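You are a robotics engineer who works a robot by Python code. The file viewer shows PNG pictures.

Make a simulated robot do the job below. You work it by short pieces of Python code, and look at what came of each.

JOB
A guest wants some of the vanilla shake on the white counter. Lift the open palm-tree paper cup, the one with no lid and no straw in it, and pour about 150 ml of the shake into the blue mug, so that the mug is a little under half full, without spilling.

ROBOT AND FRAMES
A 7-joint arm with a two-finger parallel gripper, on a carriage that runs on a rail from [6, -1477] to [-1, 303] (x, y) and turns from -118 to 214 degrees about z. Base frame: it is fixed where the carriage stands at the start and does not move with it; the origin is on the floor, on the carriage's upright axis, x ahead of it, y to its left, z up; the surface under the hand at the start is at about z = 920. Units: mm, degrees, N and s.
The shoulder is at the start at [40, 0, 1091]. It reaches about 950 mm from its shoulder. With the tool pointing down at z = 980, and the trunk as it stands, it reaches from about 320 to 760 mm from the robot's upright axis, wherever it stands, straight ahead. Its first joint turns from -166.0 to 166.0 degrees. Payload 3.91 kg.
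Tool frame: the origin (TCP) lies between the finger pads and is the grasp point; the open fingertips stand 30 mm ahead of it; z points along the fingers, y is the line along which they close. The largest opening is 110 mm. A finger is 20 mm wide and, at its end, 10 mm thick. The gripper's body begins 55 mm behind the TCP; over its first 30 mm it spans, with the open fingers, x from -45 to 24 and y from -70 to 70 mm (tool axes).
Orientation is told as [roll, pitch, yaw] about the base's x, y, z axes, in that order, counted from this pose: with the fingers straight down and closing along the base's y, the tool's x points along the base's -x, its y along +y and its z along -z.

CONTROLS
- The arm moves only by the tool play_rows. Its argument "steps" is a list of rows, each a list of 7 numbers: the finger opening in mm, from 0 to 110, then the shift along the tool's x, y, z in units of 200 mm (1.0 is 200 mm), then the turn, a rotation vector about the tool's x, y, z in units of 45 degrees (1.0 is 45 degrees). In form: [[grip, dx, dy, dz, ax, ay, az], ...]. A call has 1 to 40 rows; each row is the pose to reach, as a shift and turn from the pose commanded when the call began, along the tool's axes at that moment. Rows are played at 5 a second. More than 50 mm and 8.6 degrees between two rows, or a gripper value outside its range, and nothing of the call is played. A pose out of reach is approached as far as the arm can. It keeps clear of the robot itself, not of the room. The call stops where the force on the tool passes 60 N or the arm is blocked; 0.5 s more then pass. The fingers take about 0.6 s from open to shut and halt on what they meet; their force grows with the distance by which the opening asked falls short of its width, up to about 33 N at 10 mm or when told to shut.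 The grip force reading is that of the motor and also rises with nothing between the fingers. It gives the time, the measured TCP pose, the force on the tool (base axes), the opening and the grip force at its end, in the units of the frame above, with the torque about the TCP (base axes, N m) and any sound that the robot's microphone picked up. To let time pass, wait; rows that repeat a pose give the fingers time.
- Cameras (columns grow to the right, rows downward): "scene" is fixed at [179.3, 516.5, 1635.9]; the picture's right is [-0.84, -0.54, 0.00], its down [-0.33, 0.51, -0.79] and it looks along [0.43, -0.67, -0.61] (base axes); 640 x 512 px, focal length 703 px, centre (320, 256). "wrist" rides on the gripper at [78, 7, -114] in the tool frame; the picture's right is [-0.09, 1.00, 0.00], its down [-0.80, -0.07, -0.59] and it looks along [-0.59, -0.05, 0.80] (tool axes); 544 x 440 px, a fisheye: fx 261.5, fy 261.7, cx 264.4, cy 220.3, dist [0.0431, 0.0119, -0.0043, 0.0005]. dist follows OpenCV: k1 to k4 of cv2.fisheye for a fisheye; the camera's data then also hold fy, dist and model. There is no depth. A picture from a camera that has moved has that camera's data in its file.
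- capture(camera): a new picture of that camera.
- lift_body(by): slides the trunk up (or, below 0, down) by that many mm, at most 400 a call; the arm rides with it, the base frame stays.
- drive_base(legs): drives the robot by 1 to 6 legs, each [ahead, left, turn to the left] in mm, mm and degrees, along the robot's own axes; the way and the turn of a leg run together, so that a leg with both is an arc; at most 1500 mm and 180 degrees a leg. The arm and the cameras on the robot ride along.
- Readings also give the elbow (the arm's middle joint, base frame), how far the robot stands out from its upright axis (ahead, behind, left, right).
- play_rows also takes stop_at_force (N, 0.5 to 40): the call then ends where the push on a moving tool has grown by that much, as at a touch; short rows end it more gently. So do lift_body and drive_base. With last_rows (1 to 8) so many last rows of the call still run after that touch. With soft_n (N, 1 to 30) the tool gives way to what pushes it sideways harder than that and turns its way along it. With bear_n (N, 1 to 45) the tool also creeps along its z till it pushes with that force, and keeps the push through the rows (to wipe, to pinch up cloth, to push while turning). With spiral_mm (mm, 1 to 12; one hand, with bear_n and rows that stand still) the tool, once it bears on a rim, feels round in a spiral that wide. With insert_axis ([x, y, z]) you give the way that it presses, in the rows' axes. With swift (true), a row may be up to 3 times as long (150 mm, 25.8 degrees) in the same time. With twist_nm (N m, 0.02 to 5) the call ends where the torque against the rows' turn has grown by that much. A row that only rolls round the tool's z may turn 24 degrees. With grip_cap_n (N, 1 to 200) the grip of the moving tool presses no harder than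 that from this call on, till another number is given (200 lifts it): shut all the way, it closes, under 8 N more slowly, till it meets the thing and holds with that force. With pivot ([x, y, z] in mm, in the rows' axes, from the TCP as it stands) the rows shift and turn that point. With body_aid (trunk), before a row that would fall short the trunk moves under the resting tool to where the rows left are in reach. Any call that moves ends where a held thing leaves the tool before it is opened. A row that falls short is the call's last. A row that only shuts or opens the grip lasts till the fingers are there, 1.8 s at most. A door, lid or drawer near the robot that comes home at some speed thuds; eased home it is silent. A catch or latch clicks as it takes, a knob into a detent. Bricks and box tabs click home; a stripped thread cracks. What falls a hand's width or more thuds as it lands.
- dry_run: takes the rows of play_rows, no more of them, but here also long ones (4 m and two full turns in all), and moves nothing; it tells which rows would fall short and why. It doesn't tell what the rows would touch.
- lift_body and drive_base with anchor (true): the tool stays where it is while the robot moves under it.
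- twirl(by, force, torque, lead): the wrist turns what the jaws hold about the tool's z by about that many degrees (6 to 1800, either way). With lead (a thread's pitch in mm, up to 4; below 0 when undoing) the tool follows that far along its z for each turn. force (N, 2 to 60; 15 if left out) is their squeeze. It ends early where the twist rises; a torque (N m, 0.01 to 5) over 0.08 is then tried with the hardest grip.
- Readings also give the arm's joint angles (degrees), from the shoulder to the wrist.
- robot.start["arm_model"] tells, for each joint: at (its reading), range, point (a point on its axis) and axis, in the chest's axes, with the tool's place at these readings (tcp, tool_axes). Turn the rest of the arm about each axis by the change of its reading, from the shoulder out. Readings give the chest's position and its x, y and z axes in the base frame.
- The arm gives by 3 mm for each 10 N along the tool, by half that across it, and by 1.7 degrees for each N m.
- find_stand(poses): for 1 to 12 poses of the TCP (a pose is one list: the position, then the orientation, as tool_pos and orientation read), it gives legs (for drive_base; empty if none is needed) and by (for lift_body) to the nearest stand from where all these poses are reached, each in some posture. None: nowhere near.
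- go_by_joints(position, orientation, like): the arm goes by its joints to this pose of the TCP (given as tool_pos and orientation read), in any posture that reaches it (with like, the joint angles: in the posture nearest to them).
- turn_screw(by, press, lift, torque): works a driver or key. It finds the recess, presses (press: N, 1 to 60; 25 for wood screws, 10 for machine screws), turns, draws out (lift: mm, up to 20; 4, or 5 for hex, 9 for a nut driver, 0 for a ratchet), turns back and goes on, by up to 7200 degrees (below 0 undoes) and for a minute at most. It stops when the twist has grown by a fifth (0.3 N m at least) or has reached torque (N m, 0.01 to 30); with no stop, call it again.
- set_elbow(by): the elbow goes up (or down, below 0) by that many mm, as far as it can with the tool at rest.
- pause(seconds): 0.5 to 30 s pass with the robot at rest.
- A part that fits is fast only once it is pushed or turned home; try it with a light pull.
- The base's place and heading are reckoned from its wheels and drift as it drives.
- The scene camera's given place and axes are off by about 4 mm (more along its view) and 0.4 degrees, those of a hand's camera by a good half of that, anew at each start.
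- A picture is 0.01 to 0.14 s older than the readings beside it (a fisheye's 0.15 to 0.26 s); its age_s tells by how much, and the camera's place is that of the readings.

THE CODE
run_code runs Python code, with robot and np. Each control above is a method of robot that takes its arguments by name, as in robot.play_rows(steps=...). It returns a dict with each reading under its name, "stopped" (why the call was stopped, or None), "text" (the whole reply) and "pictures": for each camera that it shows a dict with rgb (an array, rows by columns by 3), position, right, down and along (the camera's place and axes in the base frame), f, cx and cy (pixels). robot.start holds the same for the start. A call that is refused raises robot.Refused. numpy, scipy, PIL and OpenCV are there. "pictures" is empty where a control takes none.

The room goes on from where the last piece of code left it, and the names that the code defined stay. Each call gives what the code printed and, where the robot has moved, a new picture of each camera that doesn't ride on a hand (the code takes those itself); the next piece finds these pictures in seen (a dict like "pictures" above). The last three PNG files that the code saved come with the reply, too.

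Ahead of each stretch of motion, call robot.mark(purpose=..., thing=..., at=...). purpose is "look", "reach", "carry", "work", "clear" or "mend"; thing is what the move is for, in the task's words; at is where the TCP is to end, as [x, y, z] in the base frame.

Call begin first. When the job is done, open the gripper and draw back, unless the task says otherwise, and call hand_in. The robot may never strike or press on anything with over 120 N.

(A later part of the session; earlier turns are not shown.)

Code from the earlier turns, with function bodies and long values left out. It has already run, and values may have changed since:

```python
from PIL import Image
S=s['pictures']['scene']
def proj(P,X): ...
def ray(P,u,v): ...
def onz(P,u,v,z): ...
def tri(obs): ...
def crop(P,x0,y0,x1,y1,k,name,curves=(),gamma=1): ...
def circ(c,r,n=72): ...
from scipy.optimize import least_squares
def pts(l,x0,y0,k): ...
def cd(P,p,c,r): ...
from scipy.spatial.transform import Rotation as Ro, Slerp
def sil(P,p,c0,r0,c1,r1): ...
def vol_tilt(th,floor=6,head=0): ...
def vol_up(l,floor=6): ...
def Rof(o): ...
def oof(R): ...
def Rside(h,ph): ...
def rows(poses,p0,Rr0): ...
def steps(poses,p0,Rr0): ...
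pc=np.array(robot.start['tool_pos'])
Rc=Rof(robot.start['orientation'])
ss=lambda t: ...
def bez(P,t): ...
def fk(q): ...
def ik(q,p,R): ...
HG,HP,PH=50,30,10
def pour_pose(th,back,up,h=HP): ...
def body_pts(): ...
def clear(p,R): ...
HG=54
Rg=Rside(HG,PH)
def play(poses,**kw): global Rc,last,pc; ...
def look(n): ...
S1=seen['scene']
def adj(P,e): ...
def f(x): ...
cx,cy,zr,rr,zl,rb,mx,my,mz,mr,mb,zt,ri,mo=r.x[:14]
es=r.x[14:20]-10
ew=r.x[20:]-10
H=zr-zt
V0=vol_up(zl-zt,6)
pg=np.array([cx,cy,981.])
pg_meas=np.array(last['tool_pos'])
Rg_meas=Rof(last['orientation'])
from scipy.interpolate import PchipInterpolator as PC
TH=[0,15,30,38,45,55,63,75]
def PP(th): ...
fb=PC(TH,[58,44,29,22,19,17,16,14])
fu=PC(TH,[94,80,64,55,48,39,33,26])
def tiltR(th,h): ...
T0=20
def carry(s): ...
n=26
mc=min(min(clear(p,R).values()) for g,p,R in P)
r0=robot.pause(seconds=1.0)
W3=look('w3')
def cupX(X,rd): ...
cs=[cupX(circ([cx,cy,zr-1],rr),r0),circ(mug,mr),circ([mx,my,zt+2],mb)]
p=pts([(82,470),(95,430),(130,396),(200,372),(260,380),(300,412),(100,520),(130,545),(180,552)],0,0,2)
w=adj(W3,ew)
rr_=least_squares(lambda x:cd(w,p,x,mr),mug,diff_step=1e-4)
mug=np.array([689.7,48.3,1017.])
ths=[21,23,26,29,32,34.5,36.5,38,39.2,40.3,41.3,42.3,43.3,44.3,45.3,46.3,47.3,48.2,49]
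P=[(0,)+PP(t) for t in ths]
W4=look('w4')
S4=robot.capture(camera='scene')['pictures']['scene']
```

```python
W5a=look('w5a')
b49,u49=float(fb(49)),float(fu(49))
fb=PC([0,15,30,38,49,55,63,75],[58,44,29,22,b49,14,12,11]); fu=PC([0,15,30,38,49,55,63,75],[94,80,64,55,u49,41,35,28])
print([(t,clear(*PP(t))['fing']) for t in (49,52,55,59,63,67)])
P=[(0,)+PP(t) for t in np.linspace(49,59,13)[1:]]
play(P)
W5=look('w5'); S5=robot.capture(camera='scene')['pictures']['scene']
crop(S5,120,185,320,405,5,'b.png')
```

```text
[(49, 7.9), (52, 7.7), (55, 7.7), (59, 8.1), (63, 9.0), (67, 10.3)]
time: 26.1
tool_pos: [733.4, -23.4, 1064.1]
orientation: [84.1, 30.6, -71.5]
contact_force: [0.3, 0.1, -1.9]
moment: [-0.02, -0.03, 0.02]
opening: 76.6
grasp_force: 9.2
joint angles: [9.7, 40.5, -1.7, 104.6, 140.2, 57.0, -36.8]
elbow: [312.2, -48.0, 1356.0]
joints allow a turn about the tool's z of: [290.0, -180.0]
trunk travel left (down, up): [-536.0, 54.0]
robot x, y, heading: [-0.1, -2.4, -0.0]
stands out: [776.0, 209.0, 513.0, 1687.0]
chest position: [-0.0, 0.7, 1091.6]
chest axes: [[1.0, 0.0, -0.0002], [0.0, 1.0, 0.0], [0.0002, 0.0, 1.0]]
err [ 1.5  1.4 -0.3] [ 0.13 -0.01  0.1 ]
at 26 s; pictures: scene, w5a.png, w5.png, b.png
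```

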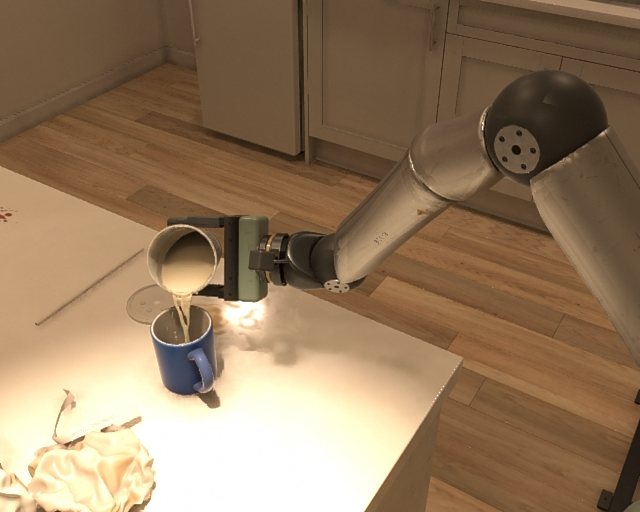

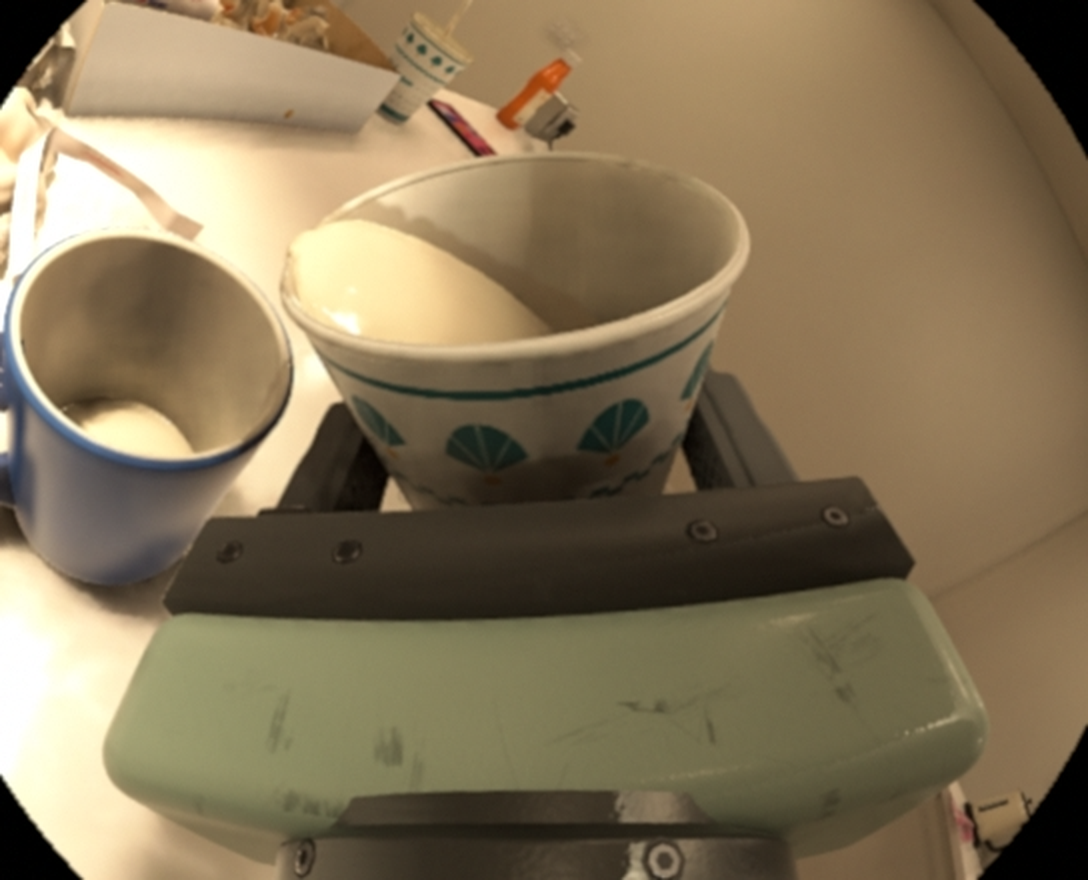

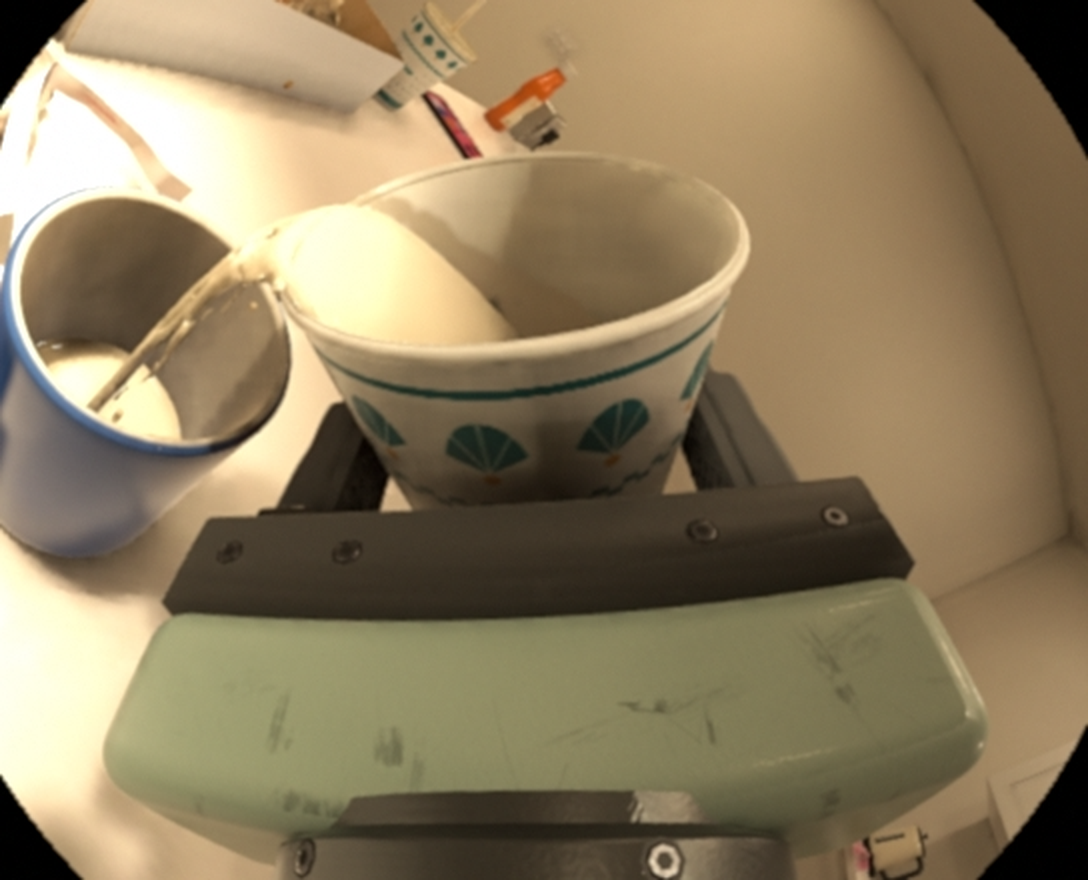

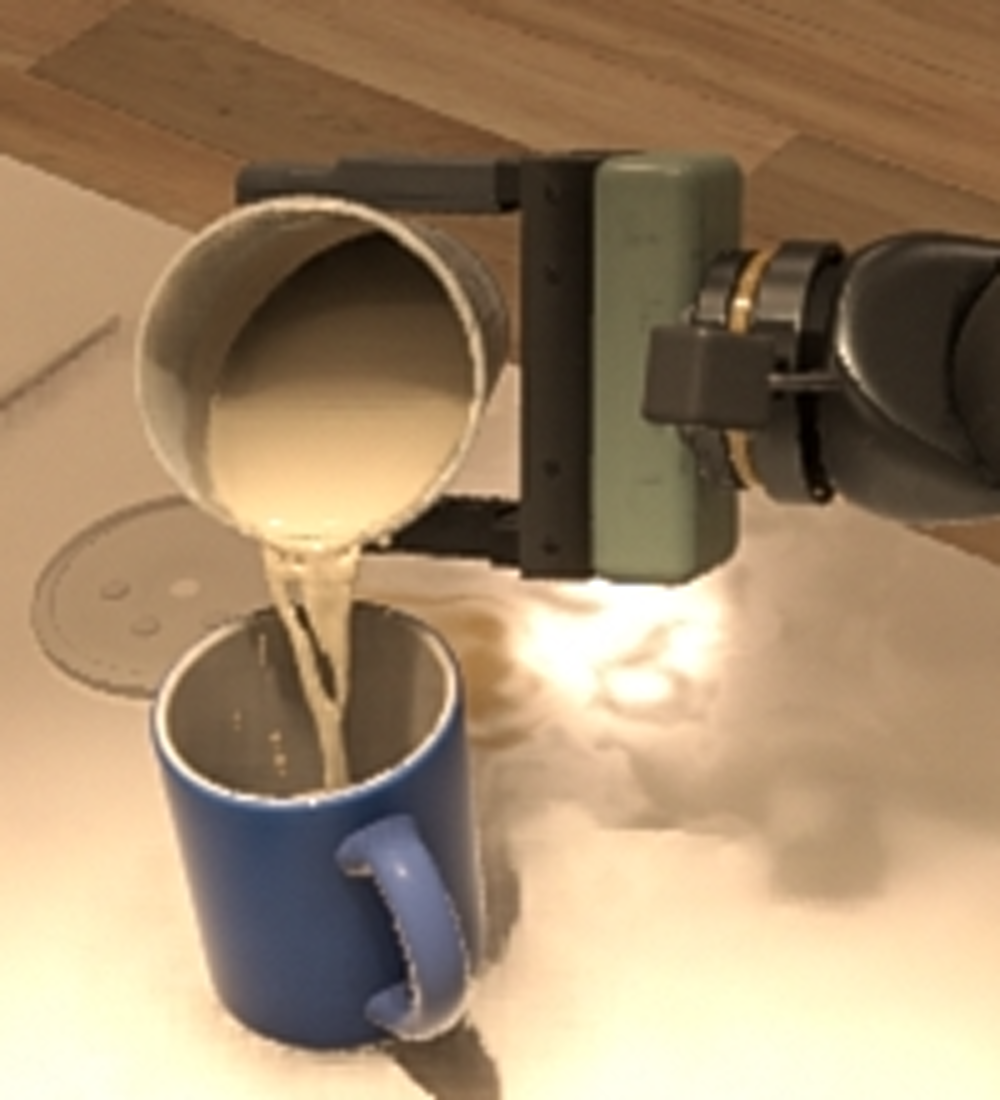

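```python
r6=robot.capture(camera='wrist'); W6=r6['pictures']['wrist']; S6=robot.capture(camera='scene')['pictures']['scene']
print(r6['text'])
crop(S6,135,290,235,400,9,'b.png'); crop(W6,0,85,160,245,6,'a.png'); crop(W4,0,105,160,265,6,'c.png')
```

```text
taken
at 30 s; pictures: b.png, a.png, c.png
```

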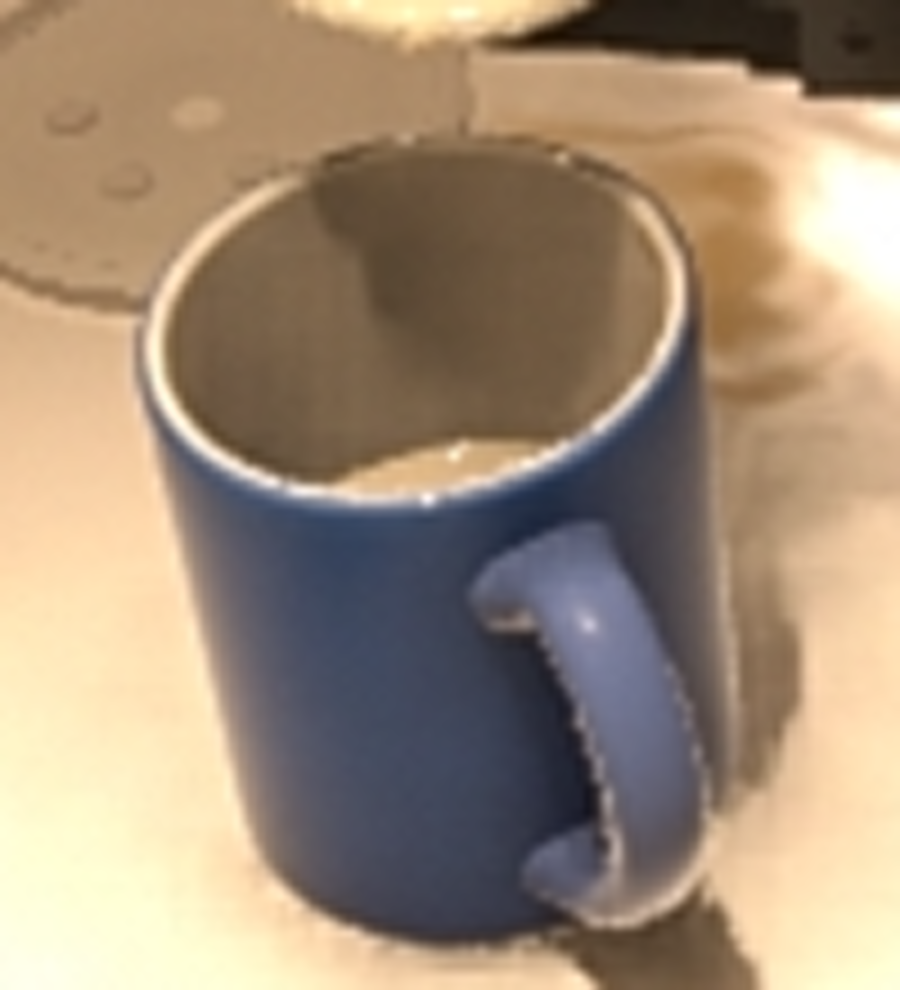

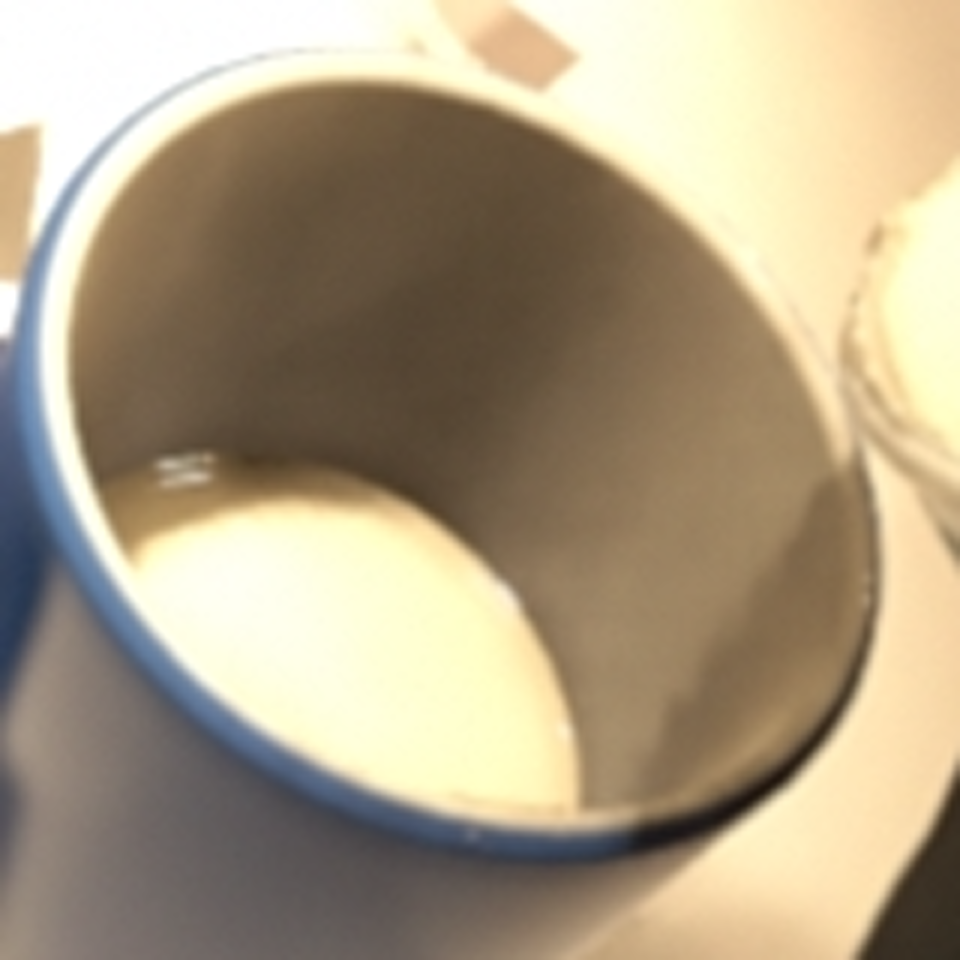

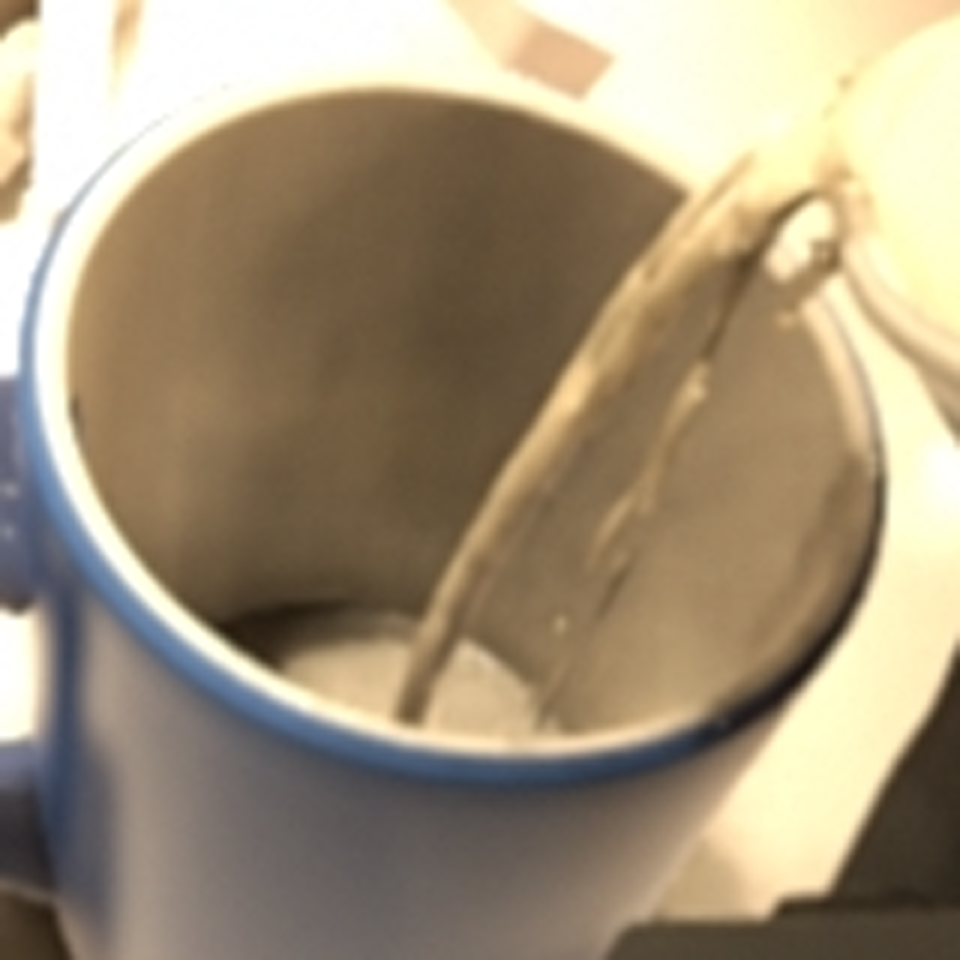

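```python
w=adj(W6,ew); s=adj(S6,es)
rimin=pts([(68,350),(100,225),(190,125),(340,80),(500,108),(650,185),(770,320),(835,450),(100,500),(190,650),(330,765),(480,810),(620,810)],0,85,6)
rimmid=pts([(40,350),(70,500),(170,660),(320,778),(480,826),(620,828),(75,210),(170,105)],0,85,6)
x=least_squares(lambda x:np.r_[cd(w,rimmid,x[:3],mr+.3),cd(w,rimin,[x[0],x[1],x[2]-1],x[3])],[*mug,35],diff_step=1e-4); print(x.x,x.fun.round(1)); mw=x.x[:3]; rin=x.x[3]
lw=pts([(110,478),(240,457),(340,470),(420,510),(500,582),(555,670),(580,770)],0,85,6)
ls=pts([(335,480),(385,456),(440,441),(500,438),(548,442)],135,290,9)
x=least_squares(lambda x:cd(w,lw,[mw[0],mw[1],x[0]],x[1]),[960,35],diff_step=1e-4); print('w free',x.x,mw[2]-x.x[0],x.fun.round(1))
for R_ in (34,35):
    x=least_squares(lambda x:cd(w,lw,[mw[0],mw[1],x[0]],R_),[960],diff_step=1e-4); print('w',R_,mw[2]-x.x[0],x.fun.round(1))
    x=least_squares(lambda x:cd(s,ls,[mx,my,x[0]],R_),[960],diff_step=1e-4); print('s',R_,mz-x.x[0],x.fun.round(1))
# level at 49 deg
w5=adj(W5a,ew); l5=pts([(62,408),(100,399),(140,403),(170,422),(192,450)],0,0,2)
x=least_squares(lambda x:cd(w5,l5,[mw[0],mw[1],x[0]],34.5),[940],diff_step=1e-4); print('49deg',mw[2]-x.x[0],x.fun.round(1))
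for hd in (0,1,2,3): print(hd,[(t,round(V0-vol_tilt(t,6,hd))) for t in (49,59,60,61,62,63,64,65)])
crop(w,0,85,160,245,6,'a.png',[circ(mw,mr)]+[circ(mw-[0,0,d],34.8) for d in (45,55,65)])
```

```text
[ 688.11061496   47.55379165 1019.00431707   35.09021494] [-0.1  0.1 -0.3 -0.8  0.5  0.8  0.  -0.1  0.3  0.2 -0.2 -0.2  0.3 -0.6
  0.2 -0.2  1.  -0.  -1.2 -0.1  0.2]
w free [960.46704641  34.40976173] 58.53727066382669 [ 0.2  1.1 -0.  -0.1 -0.2 -0.4 -0.5]
w 34 57.933433067002625 [-0.1  1.1  0.  -0.  -0.2 -0.4 -0.6]
s 34 56.526725646077466 [-0.1 -0.1 -0.1  0.2  0.2]
w 35 59.40433852272497 [ 0.4  1.1 -0.1 -0.3 -0.3 -0.4 -0.3]
s 35 57.51316813596327 [-0.  -0.2 -0.2  0.1  0.2]
49deg 80.67013856882295 [ 0.8  0.9 -0.8 -0.5 -0.5]
0 [(49, 49), (59, 127), (60, 136), (61, 144), (62, 152), (63, 160), (64, 168), (65, 176)]
1 [(49, 43), (59, 120), (60, 128), (61, 137), (62, 145), (63, 153), (64, 161), (65, 169)]
2 [(49, 36), (59, 112), (60, 121), (61, 129), (62, 138), (63, 146), (64, 154), (65, 162)]
3 [(49, 29), (59, 105), (60, 113), (61, 122), (62, 130), (63, 139), (64, 147), (65, 155)]
at 30 s; pictures: a.png
```

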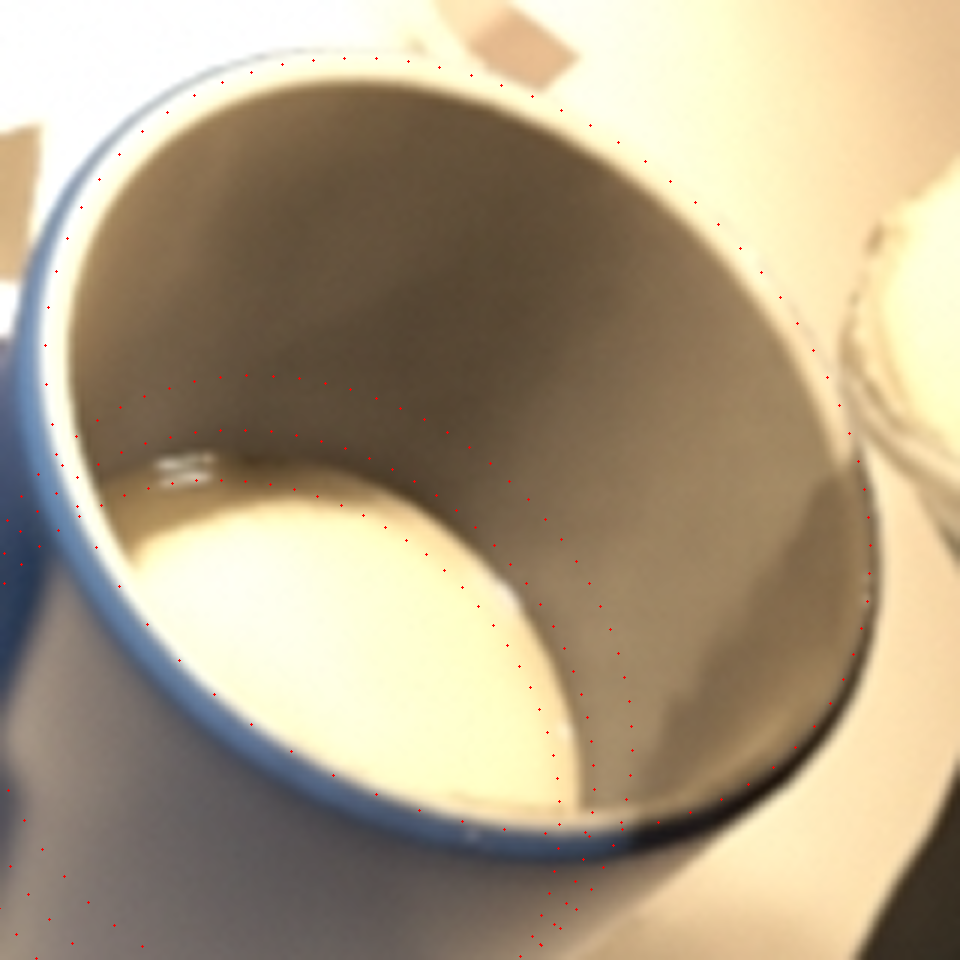

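```python
TE=63.4
robot.mark(purpose='work',thing='vanilla shake into the blue mug',at=PP(TE)[0].tolist())
play([(0,)+PP(t) for t in np.linspace(59,TE,6)[1:]])
r7=robot.pause(seconds=2.5); print(r7['contact_force'])
W7=robot.capture(camera='wrist')['pictures']['wrist']; S7=robot.capture(camera='scene')['pictures']['scene']
crop(S7,135,290,235,400,9,'b.png'); crop(W7,0,75,160,235,6,'a.png')
```

```text
time: 30.8
tool_pos: [732.6, -21.3, 1067.2]
orientation: [85.3, 26.3, -71.0]
contact_force: [-0.7, 0.5, -1.5]
moment: [0.03, 0.0, 0.0]
opening: 76.5
grasp_force: 8.8
joint angles: [8.8, 40.4, -2.7, 105.0, 141.4, 58.1, -41.3]
elbow: [308.0, -41.7, 1355.7]
joints allow a turn about the tool's z of: [290.0, -180.0]
trunk travel left (down, up): [-536.0, 54.0]
robot x, y, heading: [-0.1, -2.4, -0.0]
stands out: [774.0, 209.0, 513.0, 1687.0]
chest position: [-0.1, 0.6, 1091.6]
chest axes: [[1.0, 0.0, -0.0001], [0.0, 1.0, 0.0], [0.0001, 0.0, 1.0]]
err [1.6 2.  0.7] [ 0.21 -0.19  0.04]
[-0.2, 0.4, -1.6]
at 33 s; pictures: scene, b.png, a.png
```

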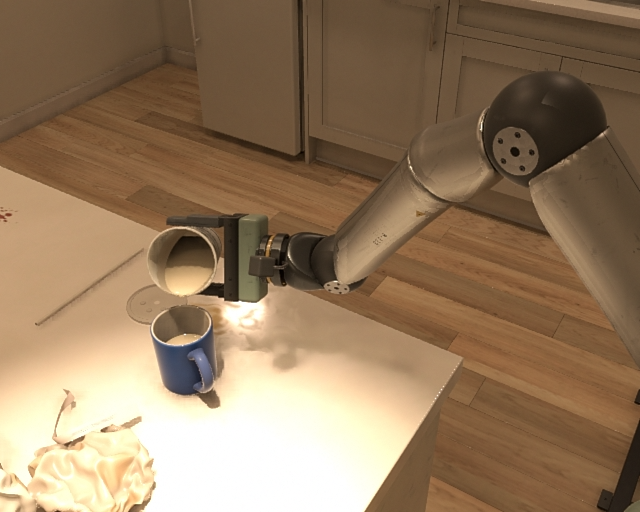

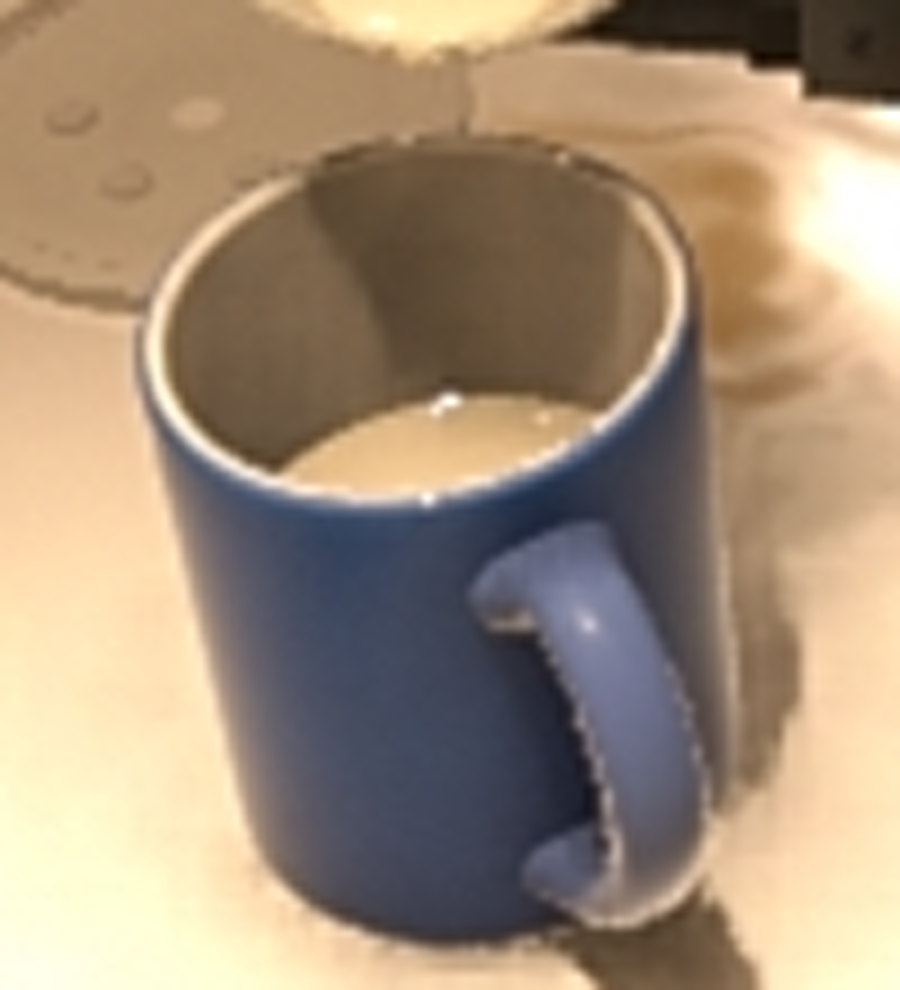

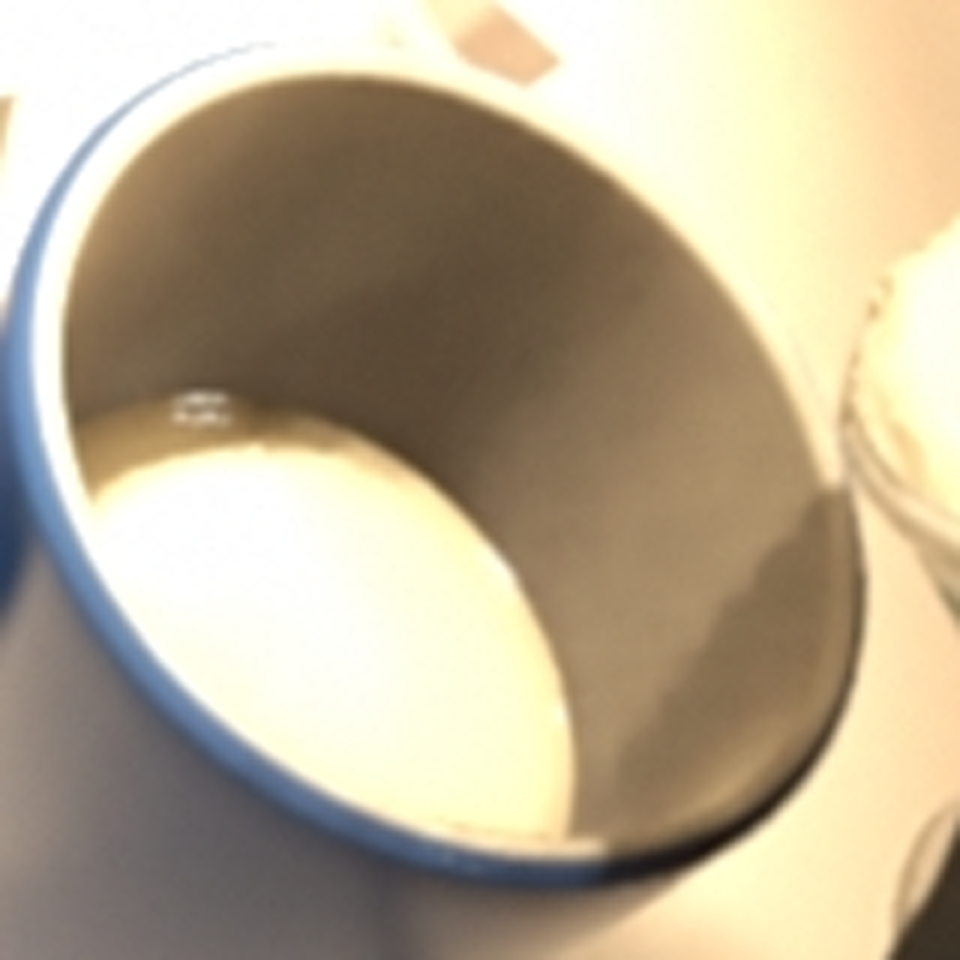

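```python
w=adj(W7,ew); s=adj(S7,es)
lw=pts([(85,420),(150,398),(280,403),(370,442),(450,500),(515,575),(560,680),(576,780)],0,75,6)
ls=pts([(290,463),(340,428),(400,405),(490,393),(550,398),(595,412)],135,290,9)
x=least_squares(lambda x:cd(w,lw,[mw[0],mw[1],x[0]],34.5),[970],diff_step=1e-4); dw=mw[2]-x.x[0]; print('w',dw,x.fun.round(1))
x=least_squares(lambda x:cd(s,ls,[mx,my,x[0]],34.7),[970],diff_step=1e-4); ds=mz-x.x[0]; print('s',ds,x.fun.round(1))
for D in (86,88,90): print(D,np.pi*34.6**2*(D-(dw+ds)/2)/1000,(D-(dw+ds)/2)/D)
l4=pts([(222,622),(290,603),(360,603),(480,645),(530,685)],0,105,6)
x=least_squares(lambda x:cd(adj(W4,ew),l4,[mw[0],mw[1],x[0]],x[1]),[935,33],diff_step=1e-4); print('early',mw[2]-x.x[0],x.x[1],x.fun.round(1))
```

```text
w 48.08549828536377 [ 1.1  0.6  0.1  0.3 -0.1 -0.6 -0.4 -0.9]
s 48.14892803530017 [ 0.1 -0.2 -0.2 -0.   0.   0.2]
86 142.47674691068528 0.44049752139148873
88 149.99872503302836 0.4532134868144094
90 157.5207031553715 0.46536429821853365
early 79.75455352557276 29.038404634864815 [ 1.3  1.3  0.8 -1.2 -2.4]
at 33 s; pictures: none, as the robot has not moved
```

```python
P=[(0,)+PP(t) for t in (62,59,55,50,45,40,35,30,25,20)]
n=27
sfun=PC([0,3,8,14,20,24,27],[1,.91,.70,.41,.14,.03,0])
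P+=[(0,)+carry(float(sfun(i))) for i in range(1,n+1)]
mc=min(min(clear(p,R).values()) for g,p,R in P); print(steps(P,pc,Rc),mc,[p[2].round(1) for g,p,R in P[-6:]])
assert mc>7
robot.mark(purpose='carry',thing='open palm-tree paper cup',at=pg.tolist())
play(P)
W8=look('w8')
```

```text
(np.float64(22.175192959208477), np.float64(5.000000000000004)) 7.7 [np.float64(1011.2), np.float64(1001.8), np.float64(994.3), np.float64(988.5), np.float64(983.7), np.float64(981.0)]
time: 40.9
tool_pos: [502.5, 106.4, 980.7]
orientation: [1.0, 79.8, -125.0]
contact_force: [0.2, 0.5, -0.5]
moment: [0.02, 0.03, -0.04]
opening: 76.5
grasp_force: 8.7
joint angles: [22.2, 38.7, 13.8, 134.3, 113.0, 68.8, 3.6]
elbow: [290.0, -92.0, 1367.1]
joints allow a turn about the tool's z of: [250.0, -180.0]
trunk travel left (down, up): [-536.0, 54.0]
robot x, y, heading: [-0.1, -2.4, -0.0]
stands out: [561.0, 209.0, 513.0, 1687.0]
chest position: [-0.1, 0.6, 1091.6]
chest axes: [[1.0, 0.0, -0.0001], [0.0, 1.0, 0.0], [0.0001, 0.0, 1.0]]
err [ 0.7  1.4 -0.3] [-0.26 -0.03  0.02]
at 41 s; pictures: scene, w8.png
```

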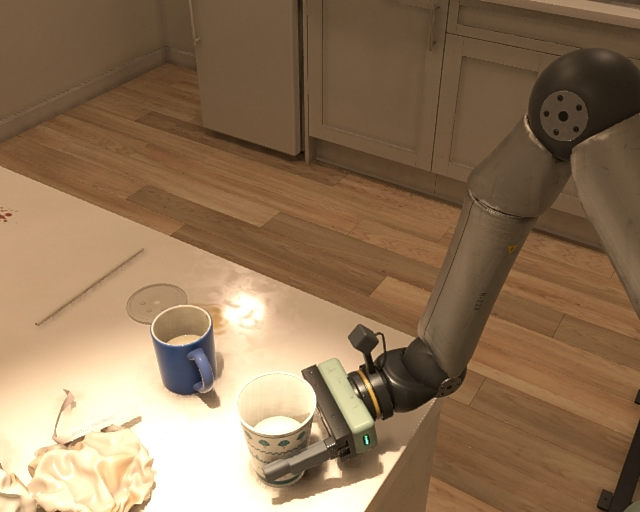

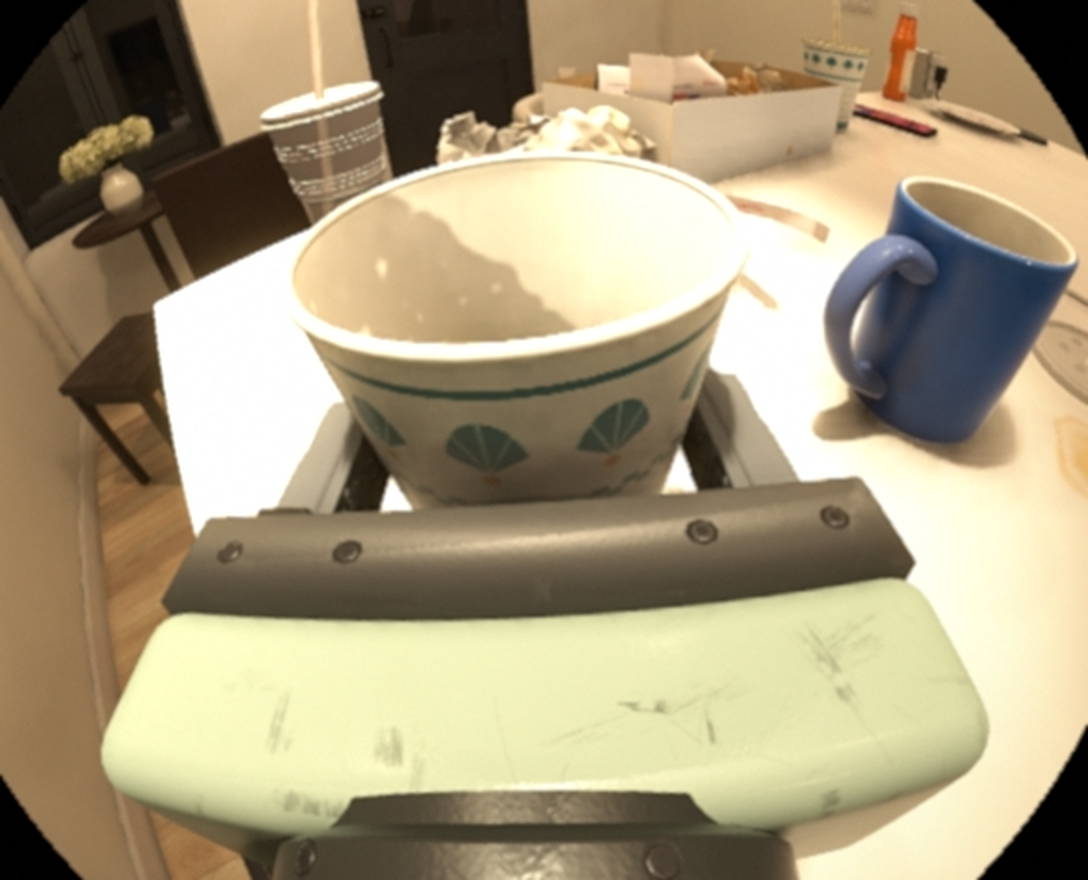

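```python
zd=Rg[:,2]; pe=pg-zd*130+[0,0,90]
n=10
P=[(110,pg,Rg)]+[(110,bez([pg,pg-zd*85,pg-zd*125+[0,0,10],pe],ss(i/n)),Rg) for i in range(1,n+1)]
d=robot.dry_run(steps=rows(P,pc,Rc)); print(d['text'],steps(P,pc,Rc))
assert 'every row is in reach' in d['text']
robot.mark(purpose='clear',thing='open palm-tree paper cup',at=pe.tolist())
play(P)
W9=look('w9'); S9=robot.capture(camera='scene')['pictures']['scene']
Image.fromarray(np.hstack([S['rgb'][260:510,100:350],S9['rgb'][260:510,100:350]])).resize((1500,750),Image.BICUBIC).save('b.png')
```

```text
every row is in reach (np.float64(25.694961761546804), np.float64(0.0))
time: 43.8
tool_pos: [426.3, 1.6, 1091.7]
orientation: [1.0, 79.7, -125.0]
contact_force: [-0.9, 0.0, 0.2]
moment: [0.01, 0.0, -0.02]
opening: 109.7
grasp_force: 0.0
joint angles: [35.7, 15.8, 5.0, 141.6, 90.2, 77.3, 22.9]
elbow: [155.6, -78.6, 1448.4]
joints allow a turn about the tool's z of: [150.0, -190.0]
trunk travel left (down, up): [-536.0, 54.0]
robot x, y, heading: [-0.1, -2.4, -0.0]
stands out: [498.0, 209.0, 513.0, 1687.0]
chest position: [-0.2, 0.7, 1091.6]
chest axes: [[1.0, 0.0, 0.0], [0.0, 1.0, -0.0001], [0.0, 0.0001, 1.0]]
err [-0.2  0.2 -1.9] [-0.35  0.03  0.02]
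at 44 s; pictures: scene, w9.png, b.png
```

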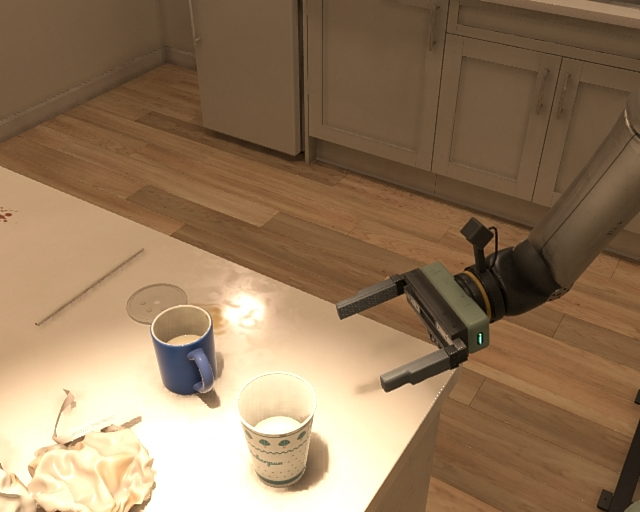

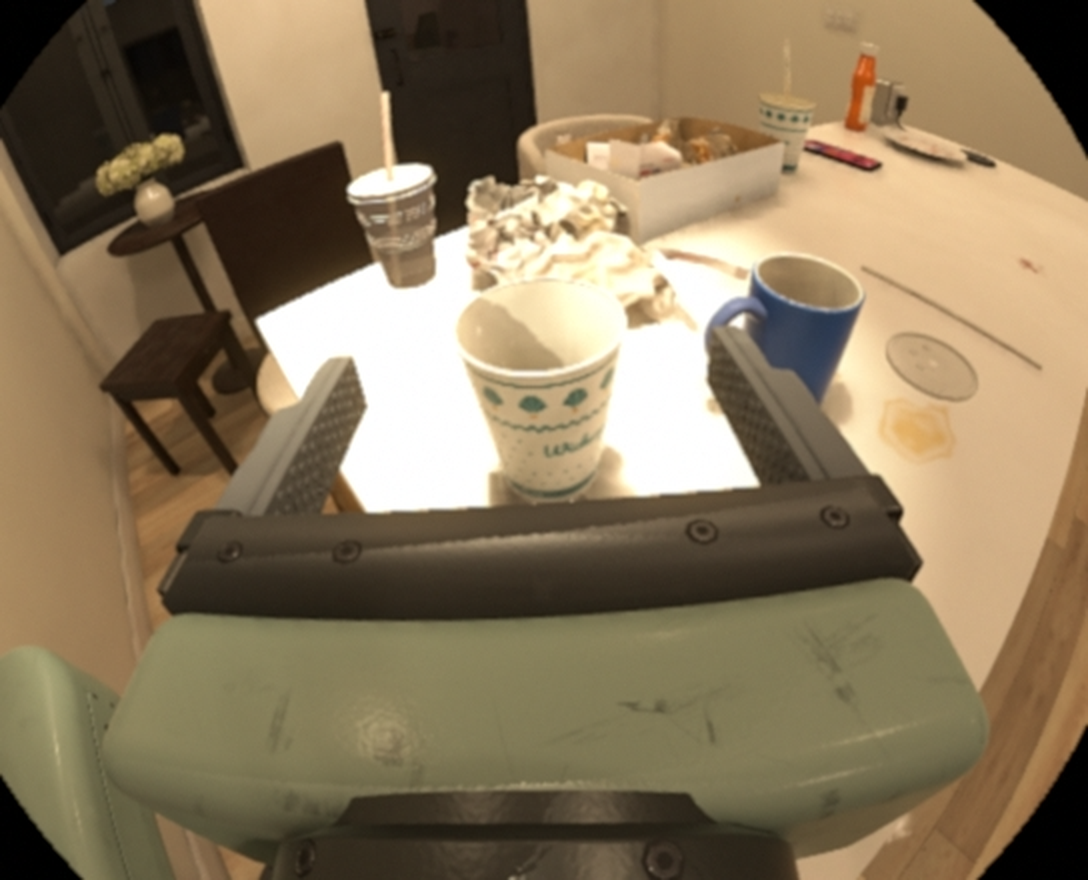

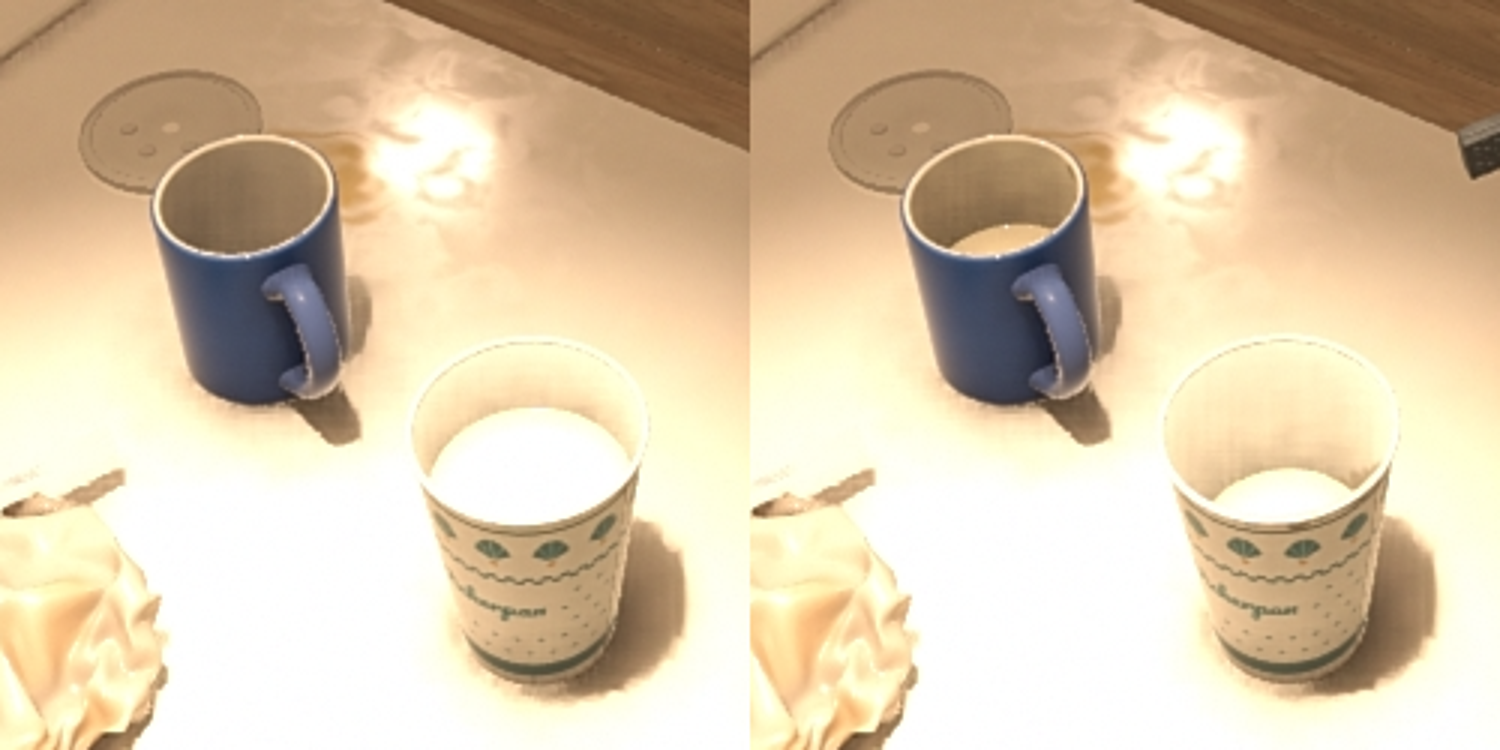

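```python
s=adj(S9,es); p=pts([(1216-750,498),(1240-750,479),(1265-750,470),(1292-750,467),(1325-750,473),(1352-750,488)],100,260,3)
x=least_squares(lambda x:cd(s,p,[cx,cy,x[0]],rb-.4+(ri-rb+.4)*(x[0]-zt)/H),[965],diff_step=1e-4)
print(x.x,x.fun.round(1),'poured',V0-vol_up(x.x[0]-zt))
```

```text
[971.74648611] [ 0.6  0.  -0.1 -0.2 -0.2 -0.1] poured 131.66653933785207
at 44 s; pictures: none, as the robot has not moved
```

```python
def avg(cam,n=12):
    Ps=[robot.capture(camera=cam)['pictures'][cam] for i in range(n)]
    Q=dict(Ps[0]); Q['rgb']=np.mean([p['rgb'] for p in Ps],0).round().astype(np.uint8); return Q
S10=avg('scene',6)
for u in (274,278,282):
    print(u)
    for P in (S,S1,S10): print(P['rgb'][368:440,u-1:u+2,2].mean(1).round().astype(int).tolist())
crop(S10,225,360,335,500,8,'a.png',gamma=2.5)
crop(S7,135,210,245,320,9,'b.png')
crop(W5a,0,105,160,265,6,'c.png')
```

```text
274
[196, 197, 200, 210, 229, 225, 197, 214, 214, 212, 208, 205, 203, 200, 198, 196, 193, 187, 184, 184, 180, 180, 176, 173, 173, 171, 169, 169, 213, 221, 229, 235, 239, 244, 250, 253, 255, 255, 255, 255, 255, 255, 255, 255, 255, 255, 255, 255, 255, 255, 255, 255, 255, 255, 255, 254, 255, 255, 255, 255, 255, 255, 255, 255, 254, 250, 243, 139, 117, 99, 82, 126]
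[197, 198, 199, 209, 228, 224, 196, 214, 213, 211, 208, 205, 202, 200, 198, 196, 193, 187, 185, 184, 181, 180, 176, 172, 172, 170, 168, 170, 214, 221, 229, 233, 238, 244, 249, 253, 255, 255, 255, 255, 254, 254, 255, 255, 255, 255, 255, 255, 255, 255, 255, 255, 255, 255, 254, 254, 254, 255, 254, 255, 255, 255, 255, 255, 254, 251, 242, 140, 118, 100, 82, 126]
[197, 197, 200, 216, 222, 196, 205, 209, 208, 204, 204, 203, 202, 200, 199, 198, 197, 195, 195, 194, 194, 193, 190, 190, 189, 188, 187, 187, 186, 186, 186, 186, 185, 184, 182, 181, 178, 174, 173, 173, 169, 165, 163, 163, 158, 155, 154, 143, 163, 216, 223, 228, 233, 236, 241, 246, 250, 253, 254, 255, 255, 255, 254, 251, 244, 242, 186, 117, 123, 68, 124, 126]
278
[196, 197, 200, 209, 227, 220, 199, 212, 212, 212, 209, 207, 204, 201, 201, 201, 196, 190, 188, 187, 183, 181, 176, 173, 172, 174, 174, 183, 233, 233, 233, 235, 239, 245, 250, 254, 255, 255, 255, 255, 255, 255, 255, 255, 255, 255, 255, 254, 255, 255, 254, 255, 255, 254, 255, 255, 255, 255, 255, 255, 255, 255, 255, 255, 253, 245, 231, 120, 112, 84, 94, 124]
[197, 197, 199, 209, 227, 221, 199, 212, 212, 211, 209, 206, 204, 202, 200, 200, 197, 192, 190, 189, 184, 182, 176, 173, 172, 174, 175, 184, 234, 234, 233, 236, 239, 245, 251, 254, 255, 255, 255, 255, 255, 255, 255, 255, 255, 254, 255, 255, 255, 255, 254, 254, 255, 255, 255, 254, 254, 255, 255, 255, 255, 255, 254, 255, 253, 245, 231, 120, 113, 84, 94, 123]
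[196, 198, 204, 221, 224, 184, 213, 213, 210, 206, 204, 203, 202, 200, 199, 199, 199, 198, 197, 197, 196, 195, 190, 190, 190, 188, 186, 186, 186, 184, 184, 183, 182, 178, 176, 175, 172, 169, 169, 167, 164, 165, 164, 162, 156, 154, 151, 146, 193, 214, 223, 228, 233, 238, 243, 248, 251, 253, 254, 254, 255, 254, 253, 247, 242, 243, 168, 106, 116, 66, 126, 125]
282
[196, 198, 200, 209, 227, 226, 185, 214, 214, 213, 210, 208, 206, 202, 201, 200, 198, 193, 191, 189, 186, 182, 179, 175, 172, 171, 170, 179, 226, 227, 230, 234, 238, 244, 249, 254, 255, 255, 255, 255, 255, 255, 255, 254, 254, 255, 254, 254, 255, 254, 254, 254, 254, 254, 254, 254, 255, 254, 255, 255, 255, 255, 254, 254, 251, 245, 163, 116, 112, 67, 124, 129]
[195, 197, 199, 208, 228, 226, 185, 214, 214, 213, 210, 209, 206, 202, 201, 200, 198, 193, 192, 189, 186, 183, 179, 176, 171, 171, 170, 179, 226, 227, 230, 233, 238, 244, 250, 254, 255, 255, 255, 255, 255, 255, 255, 254, 254, 254, 255, 255, 255, 255, 255, 255, 255, 255, 254, 255, 255, 254, 255, 255, 255, 255, 255, 255, 250, 245, 162, 116, 112, 67, 124, 127]
[196, 198, 201, 216, 225, 208, 207, 213, 212, 208, 206, 206, 204, 201, 200, 200, 199, 199, 198, 196, 195, 194, 191, 191, 191, 189, 189, 189, 188, 186, 185, 185, 183, 180, 176, 176, 176, 176, 175, 171, 168, 170, 170, 167, 157, 154, 147, 145, 192, 222, 227, 231, 235, 238, 243, 247, 251, 253, 254, 254, 254, 254, 250, 242, 242, 233, 116, 69, 61, 99, 126, 129]
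at 44 s; pictures: a.png, b.png, c.png
```

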